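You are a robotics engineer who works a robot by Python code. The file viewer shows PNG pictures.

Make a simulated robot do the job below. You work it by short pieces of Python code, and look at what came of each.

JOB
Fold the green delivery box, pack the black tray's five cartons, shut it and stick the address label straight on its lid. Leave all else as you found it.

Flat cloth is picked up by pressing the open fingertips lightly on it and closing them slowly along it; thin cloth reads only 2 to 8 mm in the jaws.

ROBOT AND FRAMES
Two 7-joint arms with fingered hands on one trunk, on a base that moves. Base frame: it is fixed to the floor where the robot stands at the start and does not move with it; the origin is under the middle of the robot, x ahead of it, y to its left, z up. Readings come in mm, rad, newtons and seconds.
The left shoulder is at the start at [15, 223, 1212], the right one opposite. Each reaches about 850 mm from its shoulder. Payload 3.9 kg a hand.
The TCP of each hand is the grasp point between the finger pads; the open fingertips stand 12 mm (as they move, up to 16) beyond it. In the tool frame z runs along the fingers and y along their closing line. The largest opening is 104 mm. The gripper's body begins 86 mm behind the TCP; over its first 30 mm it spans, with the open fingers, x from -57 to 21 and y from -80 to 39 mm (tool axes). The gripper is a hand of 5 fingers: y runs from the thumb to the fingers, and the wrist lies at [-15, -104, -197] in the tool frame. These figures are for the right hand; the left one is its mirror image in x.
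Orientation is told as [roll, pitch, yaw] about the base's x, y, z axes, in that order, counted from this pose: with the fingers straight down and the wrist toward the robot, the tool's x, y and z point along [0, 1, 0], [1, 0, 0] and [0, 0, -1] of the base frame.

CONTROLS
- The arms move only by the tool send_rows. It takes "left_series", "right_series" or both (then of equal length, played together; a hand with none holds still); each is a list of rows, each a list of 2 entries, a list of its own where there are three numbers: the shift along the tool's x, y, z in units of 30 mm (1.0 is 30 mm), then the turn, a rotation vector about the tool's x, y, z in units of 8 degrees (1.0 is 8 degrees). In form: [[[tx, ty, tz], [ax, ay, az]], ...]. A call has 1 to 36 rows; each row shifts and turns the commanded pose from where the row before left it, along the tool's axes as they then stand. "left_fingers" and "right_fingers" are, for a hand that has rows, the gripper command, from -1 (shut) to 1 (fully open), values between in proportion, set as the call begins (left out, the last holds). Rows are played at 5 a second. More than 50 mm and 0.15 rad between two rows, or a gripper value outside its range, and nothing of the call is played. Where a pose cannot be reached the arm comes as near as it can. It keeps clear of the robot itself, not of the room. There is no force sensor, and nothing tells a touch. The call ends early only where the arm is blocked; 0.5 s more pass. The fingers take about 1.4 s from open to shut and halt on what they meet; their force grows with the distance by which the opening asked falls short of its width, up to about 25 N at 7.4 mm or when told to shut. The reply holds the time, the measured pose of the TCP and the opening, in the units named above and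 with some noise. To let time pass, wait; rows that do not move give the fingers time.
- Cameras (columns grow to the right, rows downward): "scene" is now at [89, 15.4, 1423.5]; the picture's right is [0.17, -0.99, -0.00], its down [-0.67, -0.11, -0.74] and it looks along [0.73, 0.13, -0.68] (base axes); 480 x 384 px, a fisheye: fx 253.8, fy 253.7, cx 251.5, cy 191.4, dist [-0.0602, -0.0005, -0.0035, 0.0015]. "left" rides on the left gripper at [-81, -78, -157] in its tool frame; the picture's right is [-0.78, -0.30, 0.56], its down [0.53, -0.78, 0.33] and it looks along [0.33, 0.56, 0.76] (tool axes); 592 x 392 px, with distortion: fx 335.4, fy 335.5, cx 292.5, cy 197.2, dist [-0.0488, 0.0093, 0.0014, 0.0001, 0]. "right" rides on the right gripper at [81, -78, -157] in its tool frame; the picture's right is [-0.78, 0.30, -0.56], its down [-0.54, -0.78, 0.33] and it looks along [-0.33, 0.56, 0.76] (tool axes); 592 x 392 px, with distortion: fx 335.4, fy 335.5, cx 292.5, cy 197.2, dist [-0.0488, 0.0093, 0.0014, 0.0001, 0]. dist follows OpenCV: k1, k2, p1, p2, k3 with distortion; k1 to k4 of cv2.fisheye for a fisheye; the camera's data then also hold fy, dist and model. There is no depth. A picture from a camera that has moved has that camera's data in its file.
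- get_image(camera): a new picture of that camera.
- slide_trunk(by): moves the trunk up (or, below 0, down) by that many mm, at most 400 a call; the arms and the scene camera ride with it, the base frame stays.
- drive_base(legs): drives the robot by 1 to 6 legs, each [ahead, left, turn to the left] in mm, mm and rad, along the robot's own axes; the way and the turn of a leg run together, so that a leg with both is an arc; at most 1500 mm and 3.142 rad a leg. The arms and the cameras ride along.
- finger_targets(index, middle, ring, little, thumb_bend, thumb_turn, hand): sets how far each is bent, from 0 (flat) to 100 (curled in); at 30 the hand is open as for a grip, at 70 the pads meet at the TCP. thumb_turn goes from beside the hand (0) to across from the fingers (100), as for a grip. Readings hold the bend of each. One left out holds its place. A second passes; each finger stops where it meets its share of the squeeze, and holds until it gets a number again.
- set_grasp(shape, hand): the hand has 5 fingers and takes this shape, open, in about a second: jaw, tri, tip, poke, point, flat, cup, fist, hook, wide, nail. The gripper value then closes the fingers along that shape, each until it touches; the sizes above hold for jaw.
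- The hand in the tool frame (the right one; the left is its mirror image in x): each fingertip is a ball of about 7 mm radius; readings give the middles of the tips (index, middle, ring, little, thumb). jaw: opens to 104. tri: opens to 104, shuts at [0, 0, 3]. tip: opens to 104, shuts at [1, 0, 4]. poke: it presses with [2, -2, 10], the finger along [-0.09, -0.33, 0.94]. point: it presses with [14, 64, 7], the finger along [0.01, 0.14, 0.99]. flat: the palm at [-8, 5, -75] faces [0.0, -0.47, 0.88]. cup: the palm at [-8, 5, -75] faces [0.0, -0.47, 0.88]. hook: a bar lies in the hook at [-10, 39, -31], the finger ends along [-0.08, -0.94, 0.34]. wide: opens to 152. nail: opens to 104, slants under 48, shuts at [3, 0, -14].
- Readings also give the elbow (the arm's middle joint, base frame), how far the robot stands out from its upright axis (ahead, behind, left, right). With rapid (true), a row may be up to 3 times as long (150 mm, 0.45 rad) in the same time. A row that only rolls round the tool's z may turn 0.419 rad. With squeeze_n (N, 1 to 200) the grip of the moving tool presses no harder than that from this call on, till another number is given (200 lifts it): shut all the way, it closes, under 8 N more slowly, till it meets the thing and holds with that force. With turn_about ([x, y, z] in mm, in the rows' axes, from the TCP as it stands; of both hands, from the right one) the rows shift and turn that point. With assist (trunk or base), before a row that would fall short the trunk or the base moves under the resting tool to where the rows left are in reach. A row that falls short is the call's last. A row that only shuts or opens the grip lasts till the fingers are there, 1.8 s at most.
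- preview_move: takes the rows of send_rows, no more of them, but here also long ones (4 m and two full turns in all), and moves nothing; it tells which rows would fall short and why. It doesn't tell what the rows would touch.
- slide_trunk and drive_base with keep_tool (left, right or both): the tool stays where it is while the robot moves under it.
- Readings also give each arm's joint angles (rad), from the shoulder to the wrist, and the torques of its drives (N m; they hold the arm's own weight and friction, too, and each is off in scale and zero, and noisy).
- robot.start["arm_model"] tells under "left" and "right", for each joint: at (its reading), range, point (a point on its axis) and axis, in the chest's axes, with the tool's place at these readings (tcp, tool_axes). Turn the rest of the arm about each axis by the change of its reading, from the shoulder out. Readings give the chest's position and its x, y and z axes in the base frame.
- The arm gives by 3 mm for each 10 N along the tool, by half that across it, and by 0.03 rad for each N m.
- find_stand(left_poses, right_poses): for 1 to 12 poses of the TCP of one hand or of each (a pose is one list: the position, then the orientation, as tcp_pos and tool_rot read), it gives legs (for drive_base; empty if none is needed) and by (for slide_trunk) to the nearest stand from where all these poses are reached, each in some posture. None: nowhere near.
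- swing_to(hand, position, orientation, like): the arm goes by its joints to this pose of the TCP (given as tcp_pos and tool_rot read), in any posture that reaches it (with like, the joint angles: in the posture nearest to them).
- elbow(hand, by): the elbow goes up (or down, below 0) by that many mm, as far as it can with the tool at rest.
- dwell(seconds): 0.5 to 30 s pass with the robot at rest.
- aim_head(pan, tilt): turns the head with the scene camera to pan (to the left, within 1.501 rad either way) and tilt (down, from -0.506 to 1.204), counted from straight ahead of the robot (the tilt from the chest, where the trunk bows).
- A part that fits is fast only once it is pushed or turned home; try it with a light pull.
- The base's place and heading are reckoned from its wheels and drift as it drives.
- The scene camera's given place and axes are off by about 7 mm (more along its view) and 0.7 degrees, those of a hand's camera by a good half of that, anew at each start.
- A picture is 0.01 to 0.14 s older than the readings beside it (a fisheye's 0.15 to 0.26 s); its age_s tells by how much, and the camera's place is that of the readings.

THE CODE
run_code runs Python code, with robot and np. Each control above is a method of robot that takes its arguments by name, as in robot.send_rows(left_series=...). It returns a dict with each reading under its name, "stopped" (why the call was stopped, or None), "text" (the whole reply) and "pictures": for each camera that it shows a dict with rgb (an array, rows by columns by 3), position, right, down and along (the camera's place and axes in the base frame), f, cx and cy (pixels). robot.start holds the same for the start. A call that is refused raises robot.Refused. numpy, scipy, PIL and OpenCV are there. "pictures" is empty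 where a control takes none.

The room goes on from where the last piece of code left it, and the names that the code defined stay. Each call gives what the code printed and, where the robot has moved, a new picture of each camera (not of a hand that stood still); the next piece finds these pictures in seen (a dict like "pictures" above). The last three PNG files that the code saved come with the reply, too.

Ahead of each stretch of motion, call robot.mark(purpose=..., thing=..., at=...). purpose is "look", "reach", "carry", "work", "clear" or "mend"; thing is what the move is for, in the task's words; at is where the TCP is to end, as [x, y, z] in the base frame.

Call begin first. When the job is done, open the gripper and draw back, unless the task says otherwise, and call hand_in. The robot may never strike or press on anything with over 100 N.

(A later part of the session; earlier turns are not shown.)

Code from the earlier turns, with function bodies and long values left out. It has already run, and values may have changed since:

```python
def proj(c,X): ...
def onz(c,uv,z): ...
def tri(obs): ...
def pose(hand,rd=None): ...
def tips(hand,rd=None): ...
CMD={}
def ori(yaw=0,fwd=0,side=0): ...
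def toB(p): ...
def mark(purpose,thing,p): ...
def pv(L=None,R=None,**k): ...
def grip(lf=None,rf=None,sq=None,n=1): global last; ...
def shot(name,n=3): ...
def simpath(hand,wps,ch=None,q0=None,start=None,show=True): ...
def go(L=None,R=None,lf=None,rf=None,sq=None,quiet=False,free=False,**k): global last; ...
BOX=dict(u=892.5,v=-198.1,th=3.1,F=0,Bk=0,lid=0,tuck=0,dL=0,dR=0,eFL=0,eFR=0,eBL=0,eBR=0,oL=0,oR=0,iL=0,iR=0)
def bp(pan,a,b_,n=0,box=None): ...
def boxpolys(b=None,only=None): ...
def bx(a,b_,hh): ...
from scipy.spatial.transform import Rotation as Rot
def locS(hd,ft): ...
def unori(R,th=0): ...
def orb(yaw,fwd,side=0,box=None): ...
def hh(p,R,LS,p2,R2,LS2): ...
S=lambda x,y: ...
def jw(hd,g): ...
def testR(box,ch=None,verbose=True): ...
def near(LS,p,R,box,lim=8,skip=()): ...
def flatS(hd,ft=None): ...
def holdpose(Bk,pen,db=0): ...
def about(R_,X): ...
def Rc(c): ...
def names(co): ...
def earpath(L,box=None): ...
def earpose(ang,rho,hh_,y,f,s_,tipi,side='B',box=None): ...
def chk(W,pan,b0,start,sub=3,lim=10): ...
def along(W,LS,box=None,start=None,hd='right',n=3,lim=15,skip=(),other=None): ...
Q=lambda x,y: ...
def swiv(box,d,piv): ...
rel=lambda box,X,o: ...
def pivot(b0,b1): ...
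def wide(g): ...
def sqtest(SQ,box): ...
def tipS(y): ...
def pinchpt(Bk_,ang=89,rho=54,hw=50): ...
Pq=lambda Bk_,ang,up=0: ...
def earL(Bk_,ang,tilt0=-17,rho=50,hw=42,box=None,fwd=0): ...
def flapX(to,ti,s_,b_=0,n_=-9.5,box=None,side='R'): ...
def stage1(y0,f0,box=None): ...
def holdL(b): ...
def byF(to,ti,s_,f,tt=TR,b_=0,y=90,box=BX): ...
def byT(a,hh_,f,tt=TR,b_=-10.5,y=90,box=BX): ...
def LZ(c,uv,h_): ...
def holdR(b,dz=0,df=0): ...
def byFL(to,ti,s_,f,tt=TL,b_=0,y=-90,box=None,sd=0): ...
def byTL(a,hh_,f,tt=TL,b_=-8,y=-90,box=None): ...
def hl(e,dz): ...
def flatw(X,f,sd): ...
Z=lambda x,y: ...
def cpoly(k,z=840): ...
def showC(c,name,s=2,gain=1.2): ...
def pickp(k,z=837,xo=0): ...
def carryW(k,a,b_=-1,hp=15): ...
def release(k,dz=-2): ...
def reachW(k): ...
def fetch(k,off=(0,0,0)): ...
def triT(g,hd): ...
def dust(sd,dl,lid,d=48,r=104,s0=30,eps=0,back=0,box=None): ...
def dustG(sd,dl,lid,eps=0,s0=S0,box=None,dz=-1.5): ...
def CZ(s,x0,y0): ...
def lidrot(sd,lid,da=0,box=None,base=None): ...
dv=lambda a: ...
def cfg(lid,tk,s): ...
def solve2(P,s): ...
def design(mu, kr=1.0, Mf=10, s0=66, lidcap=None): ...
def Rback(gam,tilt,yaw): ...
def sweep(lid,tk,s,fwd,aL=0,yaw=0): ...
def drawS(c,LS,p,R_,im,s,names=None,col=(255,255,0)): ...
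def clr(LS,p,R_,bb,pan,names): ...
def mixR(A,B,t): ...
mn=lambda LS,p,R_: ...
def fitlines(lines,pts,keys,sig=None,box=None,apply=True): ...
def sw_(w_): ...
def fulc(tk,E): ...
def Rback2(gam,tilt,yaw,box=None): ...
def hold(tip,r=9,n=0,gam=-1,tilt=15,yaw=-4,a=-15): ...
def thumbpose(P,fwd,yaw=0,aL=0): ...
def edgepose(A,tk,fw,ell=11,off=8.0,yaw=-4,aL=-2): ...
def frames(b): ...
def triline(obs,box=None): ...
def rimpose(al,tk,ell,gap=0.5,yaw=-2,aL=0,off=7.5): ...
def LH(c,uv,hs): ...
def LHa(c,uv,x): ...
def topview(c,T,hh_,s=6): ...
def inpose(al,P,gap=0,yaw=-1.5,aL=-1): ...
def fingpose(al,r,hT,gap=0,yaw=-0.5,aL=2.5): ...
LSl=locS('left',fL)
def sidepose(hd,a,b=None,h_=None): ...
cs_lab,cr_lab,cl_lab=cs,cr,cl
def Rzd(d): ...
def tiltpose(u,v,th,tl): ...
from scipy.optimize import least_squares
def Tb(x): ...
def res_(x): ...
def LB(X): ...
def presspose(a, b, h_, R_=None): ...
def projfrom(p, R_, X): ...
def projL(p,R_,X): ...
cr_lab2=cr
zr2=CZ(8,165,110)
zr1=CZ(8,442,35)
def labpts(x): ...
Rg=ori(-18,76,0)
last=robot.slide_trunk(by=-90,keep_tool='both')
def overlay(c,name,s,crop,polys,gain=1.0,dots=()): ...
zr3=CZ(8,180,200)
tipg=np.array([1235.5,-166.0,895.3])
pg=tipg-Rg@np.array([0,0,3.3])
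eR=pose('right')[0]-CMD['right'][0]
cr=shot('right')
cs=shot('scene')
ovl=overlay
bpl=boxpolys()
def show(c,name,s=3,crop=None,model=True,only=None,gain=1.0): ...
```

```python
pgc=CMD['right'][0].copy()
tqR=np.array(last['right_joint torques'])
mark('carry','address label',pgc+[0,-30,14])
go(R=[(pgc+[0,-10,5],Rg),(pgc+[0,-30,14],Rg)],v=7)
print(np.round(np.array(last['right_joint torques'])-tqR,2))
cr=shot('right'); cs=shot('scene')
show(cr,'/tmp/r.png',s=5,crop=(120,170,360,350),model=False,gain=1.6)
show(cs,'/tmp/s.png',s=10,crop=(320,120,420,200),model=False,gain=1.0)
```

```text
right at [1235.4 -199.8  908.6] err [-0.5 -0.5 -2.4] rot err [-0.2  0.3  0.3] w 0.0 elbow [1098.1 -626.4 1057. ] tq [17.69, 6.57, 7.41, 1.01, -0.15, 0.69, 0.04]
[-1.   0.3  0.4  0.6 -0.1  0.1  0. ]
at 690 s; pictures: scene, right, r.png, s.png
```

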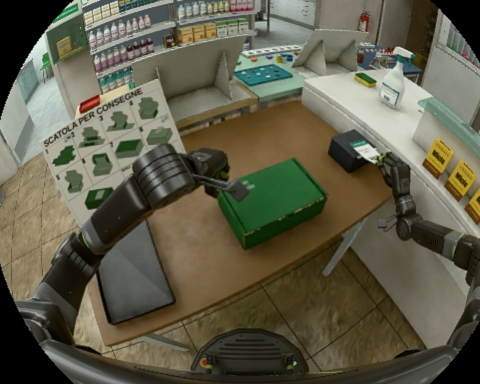

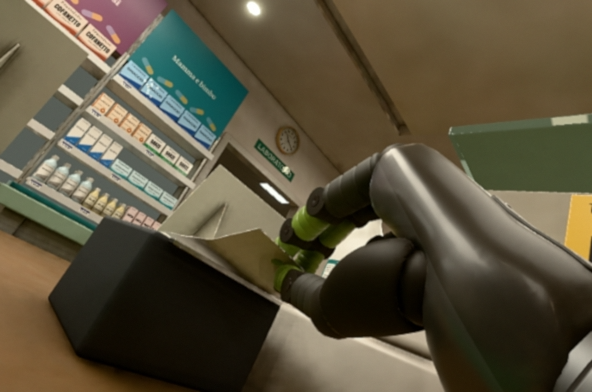

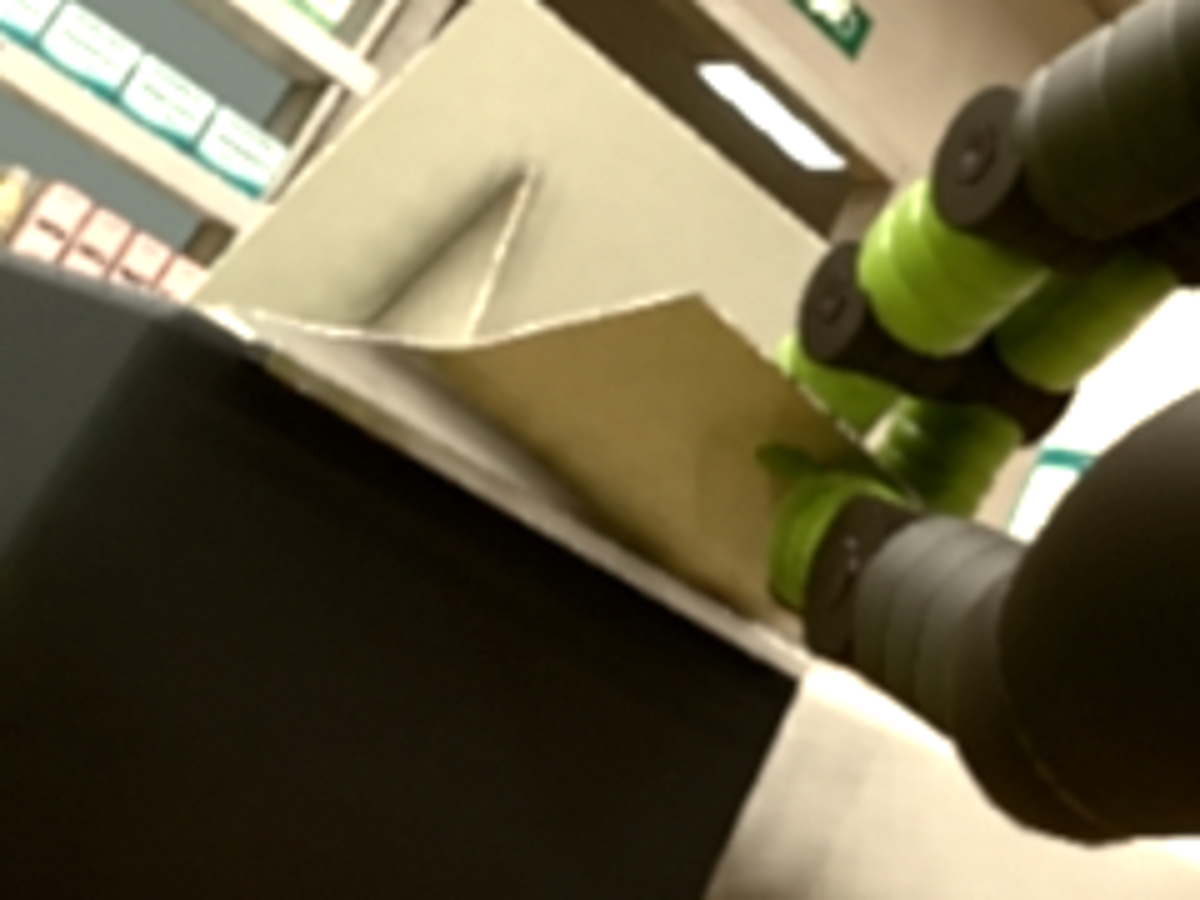

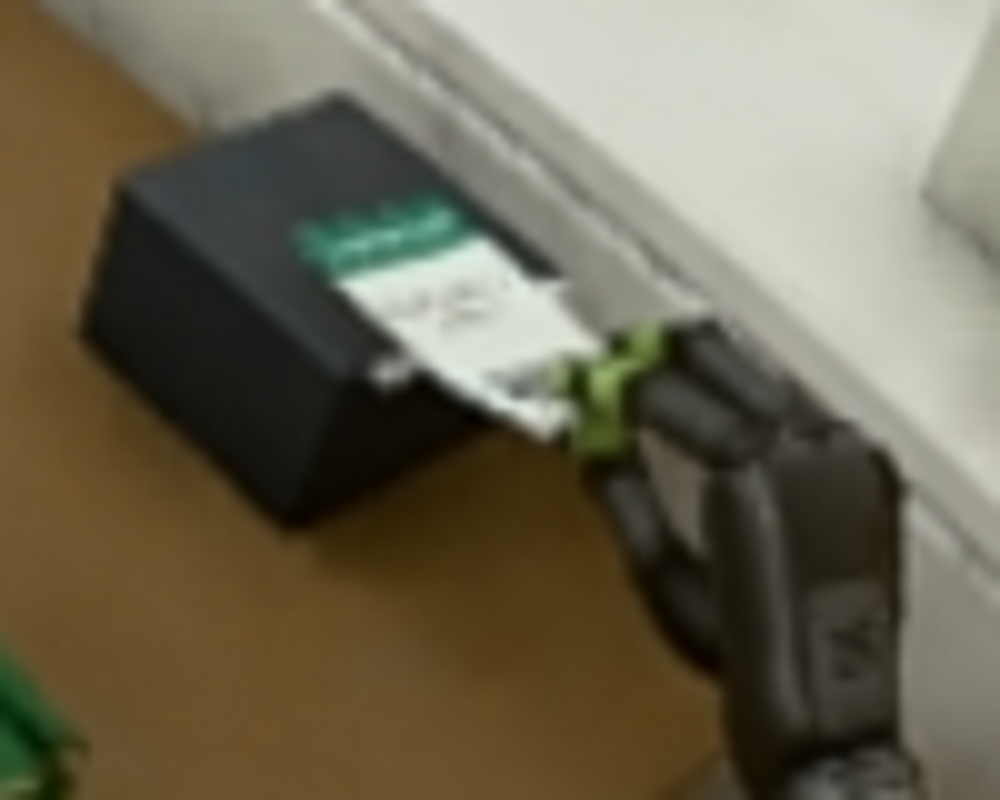

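```python
Rc1=ori(-18,86,0)
WR=[(np.array([1232,-232,930.]),mixR(Rg,Rc1,0.4)),(np.array([1212,-255,968.]),mixR(Rg,Rc1,0.8)),(np.array([1160,-250,1000.]),Rc1),(np.array([1080,-225,1005.]),Rc1)]
simpath('right',WR); print(pv(R=WR,v=18,w=5))
mark('carry','address label',WR[-1][0])
go(R=WR,v=18,w=5)
cr=shot('right'); cs=shot('scene'); cl=shot('left')
show(cr,'/tmp/r.png',s=2,model=False,gain=1.4)
show(cs,'/tmp/s.png',s=8,crop=(280,120,420,230),model=False,gain=1.0)
```

```text
right [1232. -232.  930.] err 0/0 worst 0 elbow [1102. -648. 1066.] wrist [1180. -439.  862.] q [0.9, 1.07, -1.61, 1.25, 1.47, 1.2, -0.03]
right [1212. -255.  968.] err 0/0 worst 0 elbow [1105. -677. 1085.] wrist [1162. -457.  885.] q [0.89, 1.17, -1.6, 1.44, 1.48, 1.25, -0.12]
right [1160. -250. 1000.] err 0/0 worst 0 elbow [1105. -689. 1094.] wrist [1111. -449.  910.] q [0.89, 1.22, -1.57, 1.67, 1.53, 1.26, -0.31]
right [1080. -225. 1005.] err 0/0 worst 0 elbow [1103. -670. 1076.] wrist [1031. -424.  915.] q [0.87, 1.14, -1.57, 1.86, 1.6, 1.27, -0.59]
14 rows: ['every row is in reach']
every row is in reach
right fingertips at the last pose, as now bent (base frame): [[1091.0, 95.0, 1010.0], [1109.0, 94.0, 1009.0], [1123.0, 24.0, 1003.0], [1135.0, 19.0, 1003.0], [1100.0, 92.0, 998.0]]
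right at [1082.3 -225.8 1003.1] err [ 2.3 -0.8 -1.9] rot err [0. 0. 0.] w 0.0 elbow [1101.6 -668.  1076. ] tq [12.7, 6.09, 8.12, 3.03, -0.75, 0.51, 0.07]
at 694 s; pictures: scene, right, r.png, s.png
```

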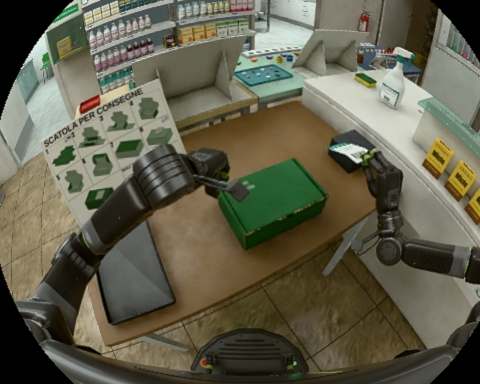

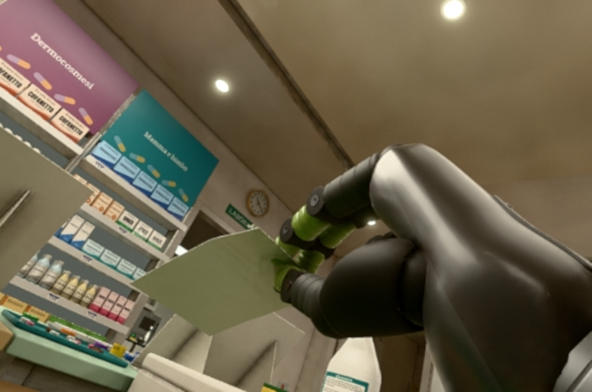

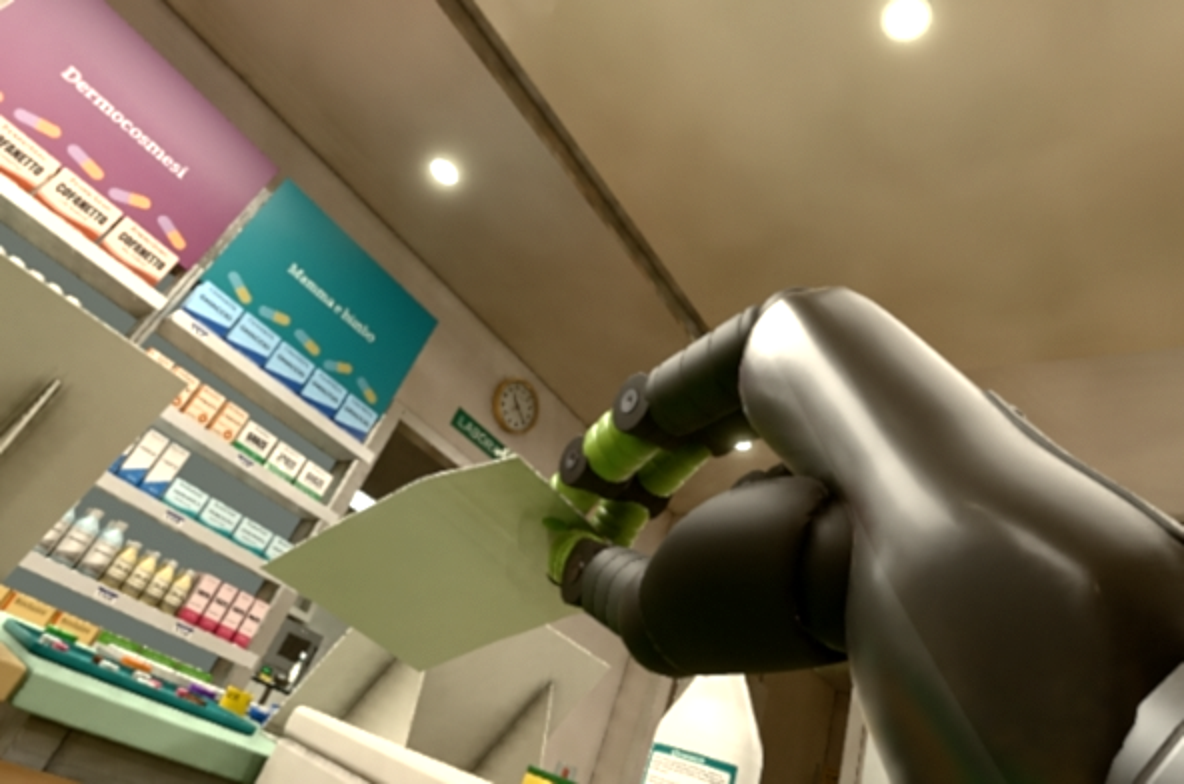

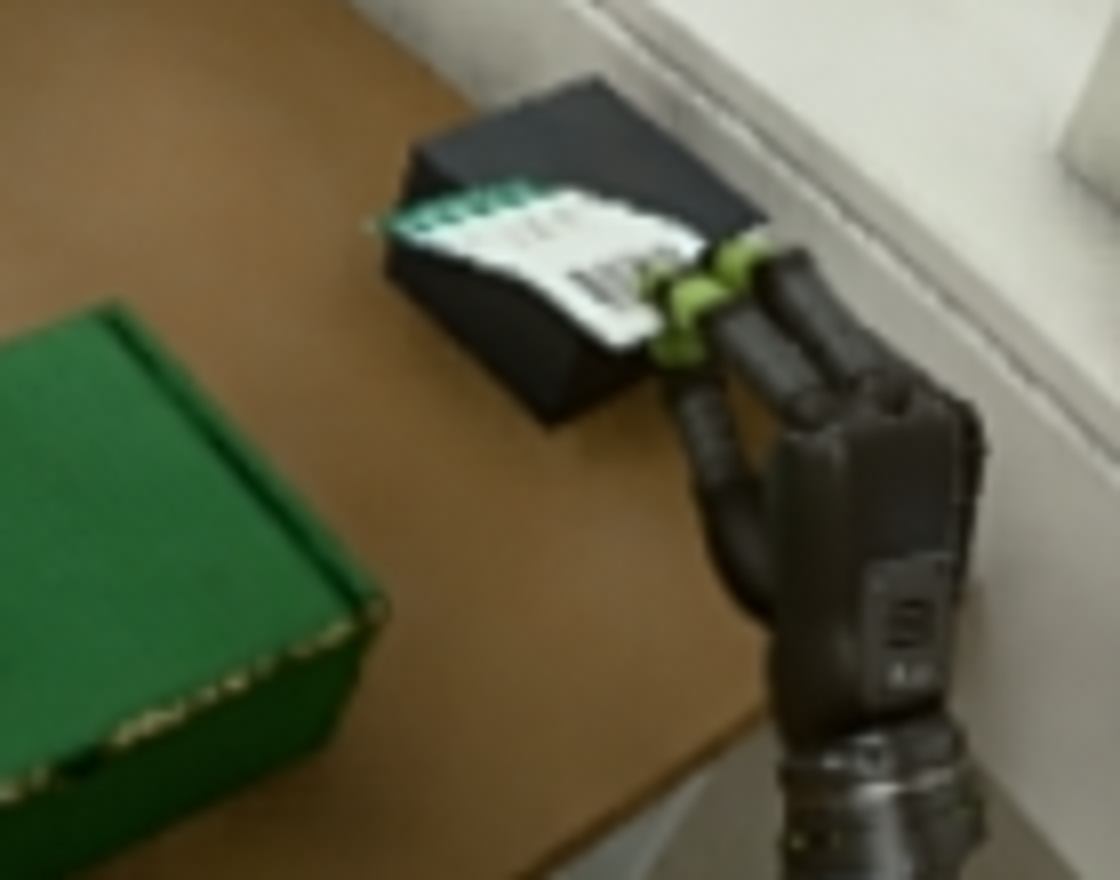

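```python
zs=CZ(8,280,120)
pR_,RR_=pose('right')
LH_={}
for k,(a_,b_) in dict(nl=((515,455),(615,352)),fl=((263,568),(368,228)),fr=((422,670),(527,180)),kl=((425,480),(520,281))).items():
    X,e=tri([(cr,Q(*a_)),(cs,zs(*b_))]); LH_[k]=X; print(k,np.round(X,1),'rel',np.round(X-pR_,1),'tool',np.round(RR_.T@(X-pR_),1),e)
print(np.linalg.norm(LH_['fl']-LH_['fr']),np.linalg.norm(LH_['fl']-LH_['nl']))
show(cr,'/tmp/r.png',s=6,crop=(120,210,320,350),model=False,gain=1.5)
show(cs,'/tmp/s.png',s=20,crop=(320,135,375,172),model=False,gain=0.9)
```

```text
nl [1040.4 -232.4 1005.3] rel [-42.   -6.6   2.2] tool [ 37.9   0.8 -19.3] [array([ 0.1, -0. ]), array([-0.,  0.])]
fl [1044.2 -129.6  969.7] rel [-38.1  96.2 -33.4] tool [ 65.9 -27.8  81.9] [array([-0.8,  0. ]), array([ 0.2, -0.1])]
fr [1118.9 -132.   964.9] rel [ 36.5  93.8 -38.2] tool [ -5.8 -31.1 102.9] [array([ 1., -0.]), array([-0.3,  0. ])]
kl [1042.4 -194.  1000.4] rel [-39.9  31.8  -2.7] tool [47.8 -1.5 18. ] [array([-3.4, -0.2]), array([ 0.8, -0.1])]
74.82936932776458 108.85866909665961
at 694 s; pictures: r.png, s.png
```

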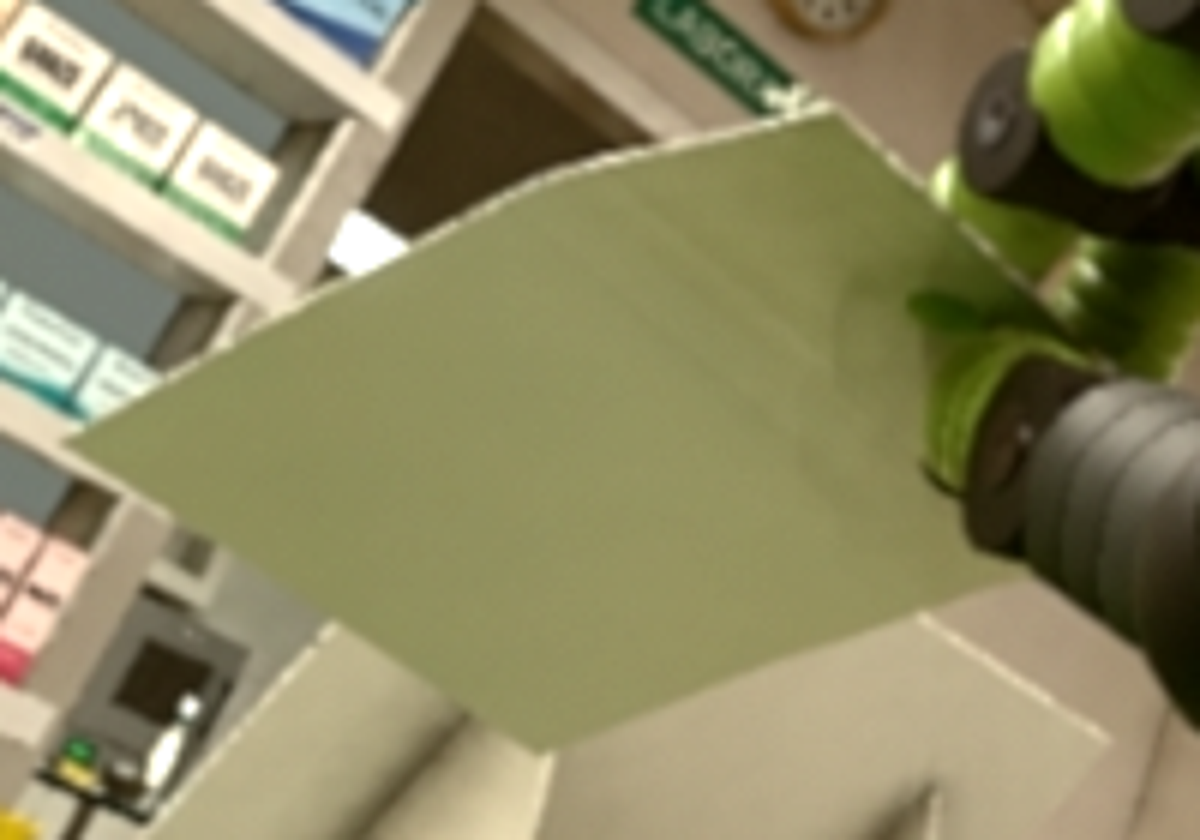

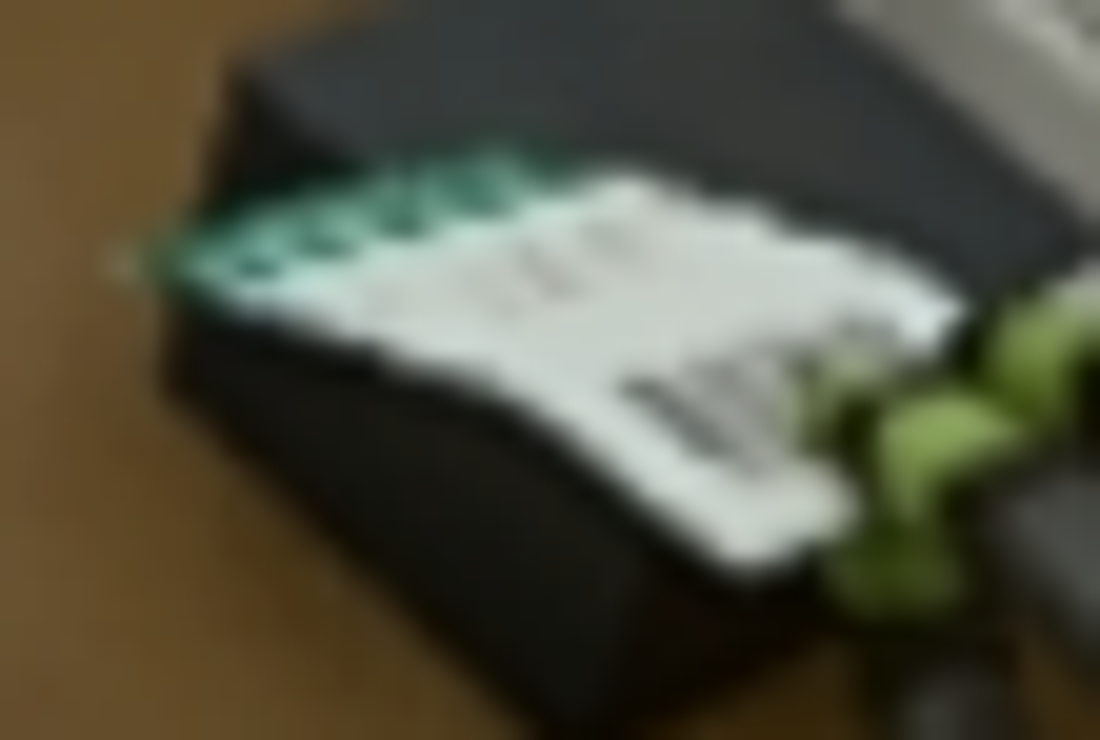

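```python
zr4=CZ(6,120,210); zs4=CZ(20,320,135)
W_,LT,LM=75.6,40.,75.
def labmodel(x):
    # x: near-centre in tool (3), yaw about y, pitch about x, roll about z, droop
    A=Rot.from_euler('YXZ',x[3:6],degrees=True).as_matrix()   # columns: left, normal(up), along
    l_,n_,d_=A.T; o=np.array(x[:3]); k_=o+LT*d_
    d2=d_*np.cos(np.radians(x[6]))-n_*np.sin(np.radians(x[6])); f_=k_+LM*d2
    return dict(nl=o+l_*W_/2,nr=o-l_*W_/2,kl=k_+l_*W_/2,kr=k_-l_*W_/2,fl=f_+l_*W_/2,fr=f_-l_*W_/2,n=o,k=k_,f=f_),A
def pl(c,X): return np.ravel(proj(c,X))
def dline(c,A_,B_,uv):
    P=np.array([pl(c,A_+(B_-A_)*t) for t in np.linspace(-0.1,1.1,13)]); uv=np.array(uv); i=np.argmin(np.linalg.norm((P[:-1]+P[1:])/2-uv,axis=1)); t=P[i+1]-P[i]; t/=np.linalg.norm(t)
    return t[0]*(uv-P[i])[1]-t[1]*(uv-P[i])[0]
def resl(x):
    M,A=labmodel(x); M={k:pR_+RR_@v for k,v in M.items()}
    r=[pl(cr,M['nl'])-zr4(832,106),pl(cr,M['fl'])-zr4(62,438),pl(cr,M['fr'])-zr4(542,756),
       [dline(cr,M['nl'],M['nr'],zr4(1035,295)),dline(cr,M['nl'],M['kl'],zr4(660,146)),dline(cr,M['kl'],M['fl'],zr4(410,245)),dline(cr,M['kr'],M['fr'],zr4(770,662)),dline(cr,M['nr'],M['kr'],zr4(1025,578))],
       pl(cs,M['nl'])-zs4(748,585),pl(cs,M['fl'])-zs4(110,265),0.5*(pl(cs,M['fr'])-zs4(535,148)),
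       [0.5*(A[:,1]@(np.array([0,0,3.3])-x[:3]))]]
    return np.concatenate(r)
s_=least_squares(resl,[-2,0,-8,16,3,0,22]); XT=s_.x; print(np.round(XT,1)); print(np.round(s_.fun,1))
MT,AT=labmodel(XT); print({k:np.round(v,1) for k,v in MT.items()})
print(np.round(last['right_fingertips'],1))
MW={k:pR_+RR_@v for k,v in MT.items()}; AW=RR_@AT
print('world axes',np.round(AW,3),'yaw',np.degrees(np.arctan2(-AW[1,0],-AW[0,0])))
ovl(cr,'/tmp/r.png',6,(120,210,320,350),[([MW[k] for k in ('nl','kl','fl','fr','kr','nr')],(255,0,0)),([MW['kl'],MW['kr']],(255,0,0))],gain=1.5)
```

```text
[ 0.6 -0.9 -9.3 14.8  2.   3.5 18.8]
[ 0.5  0.  -1.   0.   0.7 -0.4 -0.2 -0.1 -0.2  1.2 -0.6 -0.2 -0.5 -0.3 -1.3 -0.8 -0.3  0.8]
{'nl': array([ 37.1,   1.4, -18.9]), 'nr': array([-35.9,  -3.2,   0.2]), 'kl': array([47.4,  0. , 19.7]), 'kr': array([-25.6,  -4.6,  38.9]), 'fl': array([ 66.7, -26.6,  87.1]), 'fr': array([ -6.3, -31.2, 106.3]), 'n': array([ 0.6, -0.9, -9.3]), 'k': array([10.9, -2.3, 29.3]), 'f': array([ 30.2, -28.9,  96.7])}
[[  8.9   5.4   3.6]
 [ -9.4   5.6   3.2]
 [-25.   -5.3 -65.9]
 [-36.8  -6.3 -71.1]
 [  0.3  -6.3   2. ]]
world axes [[-1.   0.1  0.1]
 [ 0.1  0.1  1. ]
 [ 0.1  1.  -0.1]] yaw -3.5365783184722503
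at 694 s; pictures: r.png
```

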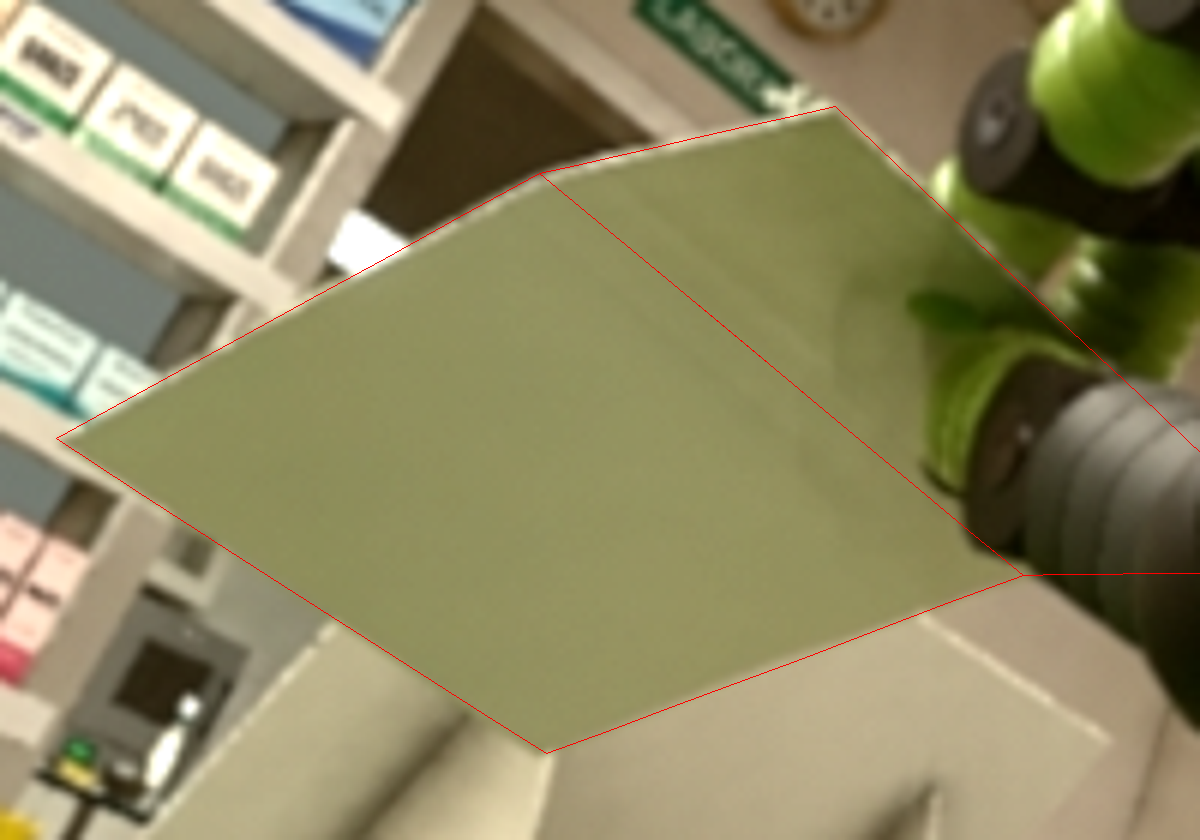

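```python
aL,bF=19.,59.5
def lidh(b): return LB(bp('lid',0,155+(78-b)))[2]+1.5
print([round(lidh(b),1) for b in (60,20,-15,-55)], np.round(LB(bp('lid',0,155)),1), np.round(LB(bp('lid',0,303)),1))
def labpose(bk,hk,gam,a=None,yaw=0):
    a=aL if a is None else a; g_=np.radians(gam)
    Rl=Rzd(BOX['th']+yaw)@np.array([[-1,0,0],[0,np.sin(g_),np.cos(g_)],[0,np.cos(g_),-np.sin(g_)]])
    R_=Rl@AT.T; return (bx(a,bk,hk)-R_@MT['k'],R_)
LSc=locS('right',np.array(last['right_fingertips']))
for gam in (25,30,35,40,45):
    p,R_=labpose(bF-LM,lidh(bF-LM)+0.5,gam)
    print(gam,np.round(LB(p),1),np.round(unori(R_,0),0),near(LSc,p,R_,BOX,lim=14))
p,R_=labpose(bF-LM,lidh(bF-LM)+0.5,38)
simpath('right',[labpose(-5,150,12),labpose(-5,120,15),(p,R_)])
for o in ((-45,10,0),(-60,10,0),(-75,10,0),(-90,10,0)):
    pl_,Rl_=presspose(19,28,87,ori(*o)); print(o,hh(p,R_,LSc,pl_,Rl_,LSl)); simpath('left',[(pl_,Rl_)])
```

```text
[np.float64(80.0), np.float64(78.9), np.float64(77.9), np.float64(76.8)] [-0.  73.7 79. ] [ -0.  -74.3  74.9]
25 [ 21.9 -43.2  92.8] [  7.  67. -23.] {'F': (-2.1, 'Td'), 'lid': (-0.8, 'Td'), 'tuck': (-0.8, 'Td')}
30 [ 21.9 -41.8  95.2] [  5.  62. -21.] {'F': (3.2, 'Td'), 'lid': (4.3, 'Td'), 'tuck': (4.3, 'Td')}
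35 [ 21.9 -40.2  97.4] [  4.  57. -20.] {'F': (8.4, 'Td'), 'lid': (6.9, 'Ttip'), 'tuck': (9.5, 'Td')}
40 [ 21.9 -38.5  99.5] [  4.  52. -19.] {'F': (13.6, 'Td'), 'lid': (9.2, 'Ttip')}
45 [ 21.9 -36.6 101.4] [  3.  47. -18.] {'lid': (11.3, 'Ttip')}
right [ 903.4 -169.3  979.8] err 0/0 worst 0 elbow [1068. -583. 1005.] wrist [ 867. -378.  909.] q [0.82, 0.78, -1.62, 2.0, 1.72, 1.27, -1.18]
right [ 903.4 -168.8  951.4] err 0/0 worst 0 elbow [1065. -584. 1000.] wrist [ 867. -381.  891.] q [0.8, 0.77, -1.64, 1.95, 1.73, 1.27, -1.16]
right [ 903.2 -173.3  920.7] err 0/0 worst 0 elbow [1081. -592. 1025.] wrist [ 866. -392.  949.] q [0.88, 0.85, -1.62, 2.14, 2.24, 1.1, -1.51]
(-45, 10, 0) (23, 'Id', 'Tp')
left [ 902.7 -106.   914.3] err 0/0 worst 0 elbow [ 514. -171.  979.] wrist [ 795. -192. 1090.] q [0.91, 0.12, -1.0, 1.67, 0.23, -1.44, 0.82]
(-60, 10, 0) (33, 'Id', 'Tp')
left [ 902.7 -106.   914.3] err 0/0 worst 0 elbow [ 493. -158.  984.] wrist [ 776. -162. 1090.] q [0.92, 0.2, -0.98, 1.67, 0.44, -1.27, 0.57]
(-75, 10, 0) (40, 'Itip', 'Td')
left [ 902.7 -106.   914.3] err 0/0 worst 0 elbow [ 479. -145.  995.] wrist [ 766. -127. 1090.] q [0.95, 0.25, -0.97, 1.62, 0.71, -1.14, 0.26]
(-90, 10, 0) (42, 'Mtip', 'Id')
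left [ 902.7 -106.   914.3] err 0/0 worst 0 elbow [ 477. -135. 1009.] wrist [ 765.  -91. 1090.] q [1.0, 0.27, -0.97, 1.51, 1.02, -1.07, -0.11]
at 694 s; pictures: none, as the robot has not moved
```

```python
bF=57.5
sig0=15+18.
hov=labpose(bF-LM*np.cos(np.radians(sig0)),80+12+LM*np.sin(np.radians(sig0)),15)
pRc,RRc=CMD['right']
WR=[(np.array([985,-195,1000.]),mixR(RRc,hov[1],0.55)),(hov[0]+[18,-4,17],mixR(RRc,hov[1],0.92)),hov]
print(np.round(hov[0])); print(pv(R=WR,v=20,w=5))
print(hh(hov[0],hov[1],LSc,*pose('left'),LSl))
mark('carry','address label',hov[0])
go(R=WR,v=20,w=5)
cr=shot('right'); cs=shot('scene'); cl=shot('left')
def labworld(x=None):
    p,R_=pose('right'); M,_=labmodel(XT if x is None else x); return {k:p+R_@v for k,v in M.items()}
def labpoly(M): return [([M[k] for k in ('nl','kl','fl','fr','kr','nr')],(255,0,0)),([M['kl'],M['kr']],(255,0,0))]
def target(): return [([bx(aL-W_/2,bF-115,lidh(bF-115)),bx(aL+W_/2,bF-115,lidh(bF-115)),bx(aL+W_/2,bF,lidh(bF)),bx(aL-W_/2,bF,lidh(bF))],(0,255,255))]
MW=labworld()
ovl(cl,'/tmp/l.png',4,(300,0,592,300),labpoly(MW)+target(),gain=1.2)
ovl(cr,'/tmp/r.png',2,(0,0,592,392),labpoly(MW)+target(),gain=1.4)
ovl(cs,'/tmp/s.png',8,(205,145,345,260),labpoly(MW)+target(),gain=1.1)
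```

```text
[ 903. -169.  964.]
11 rows: ['every row is in reach']
every row is in reach
right fingertips at the last pose, as now bent (base frame): [[905.0, 99.0, 968.0], [923.0, 98.0, 969.0], [939.0, 29.0, 975.0], [951.0, 24.0, 976.0], [915.0, 95.0, 957.0]]
(119, 'Id', 'Ip')
right at [ 904.5 -172.3  965.8] err [ 1.1 -3.1  1.6] rot err [ 0.3  0.2 -0.1] w 0.0 elbow [1071.6 -581.4 1008.4] tq [14.88, 3.34, 7.12, 4.2, -1.11, 0.27, 0.02]
at 697 s; pictures: scene, right, l.png, r.png, s.png
```

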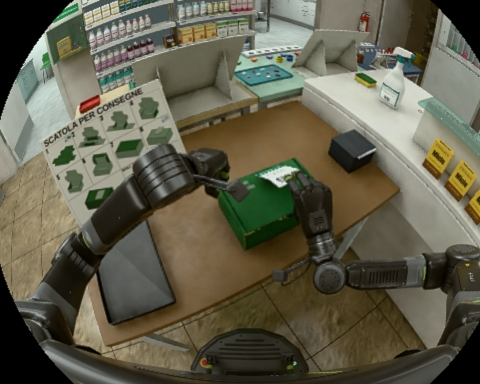

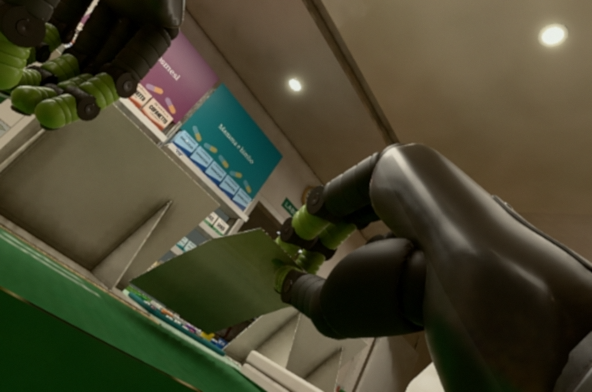

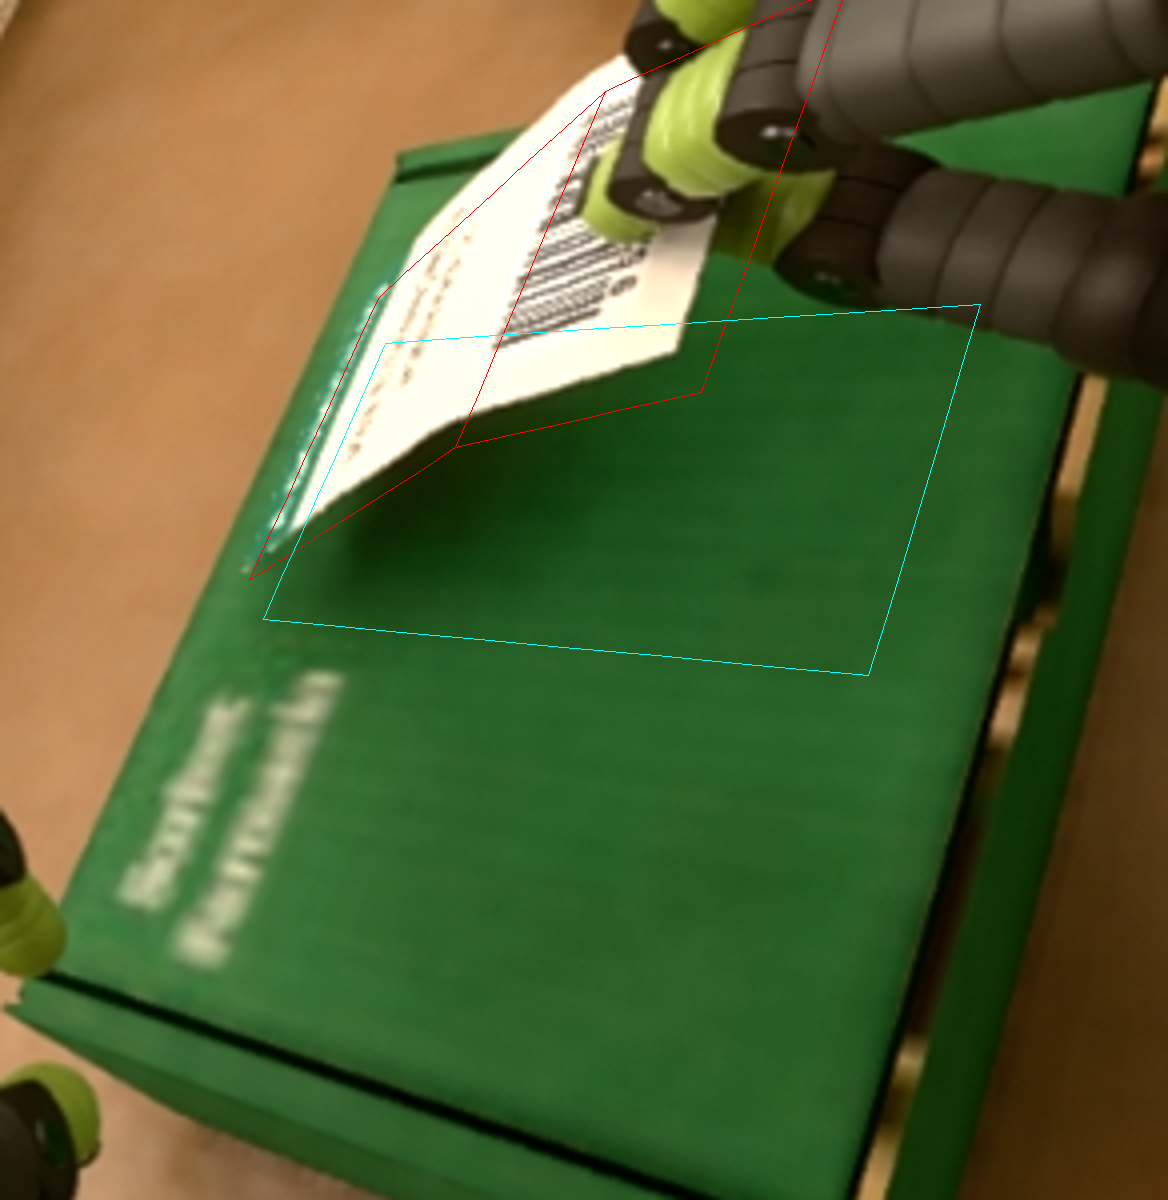

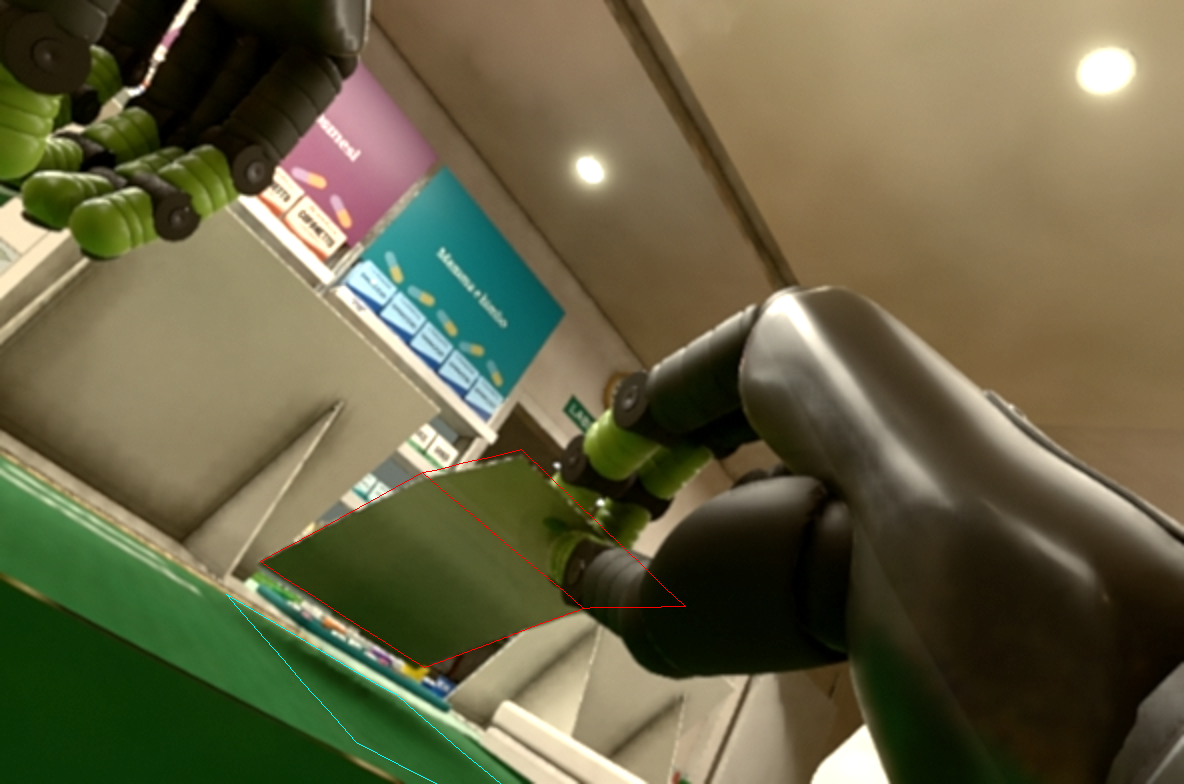

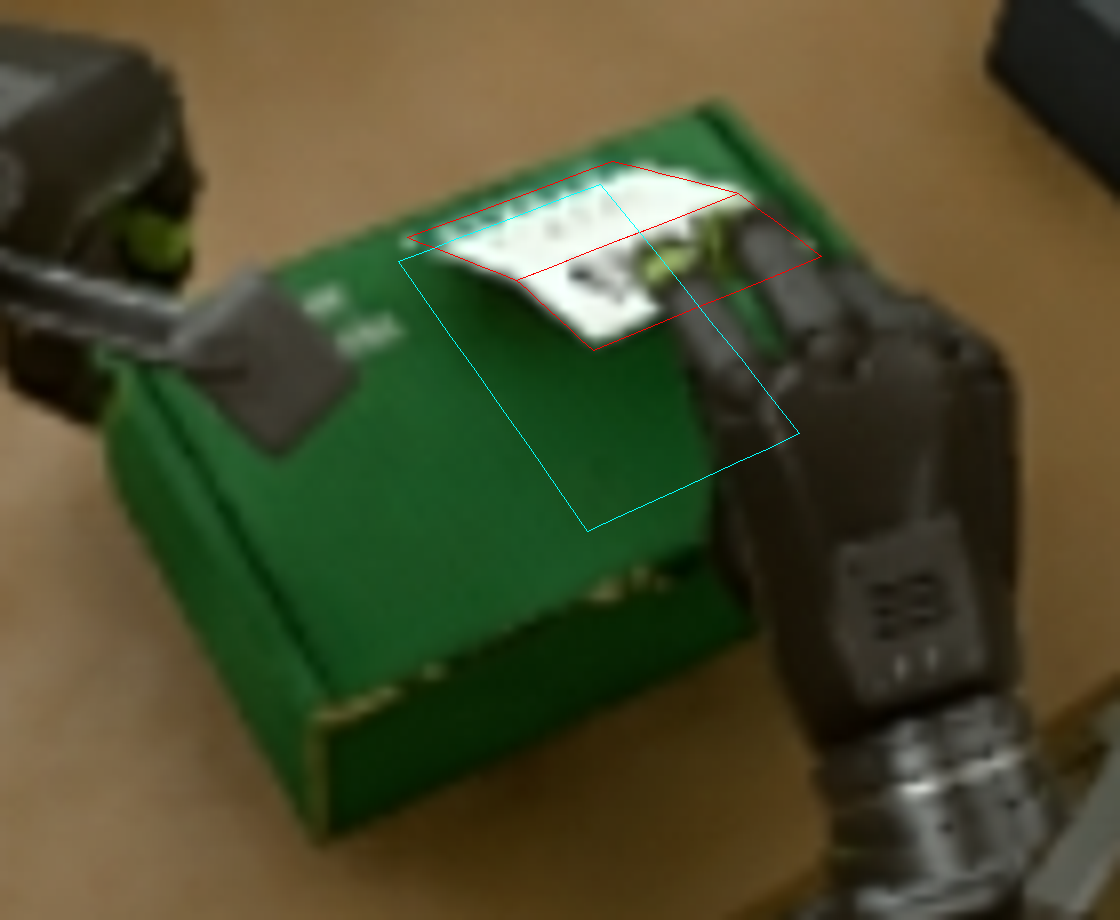

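```python
show(cr,'/tmp/r.png',s=6,crop=(120,210,320,350),model=False,gain=2.0)
show(cl,'/tmp/l.png',s=8,crop=(350,5,490,155),model=False,gain=0.9)
show(cl,'/tmp/l2.png',s=3,crop=(290,0,592,392),model=True,gain=1.5,only=['lid','oL','oR','F'])
```

```text
at 697 s; pictures: r.png, l.png, l2.png
```

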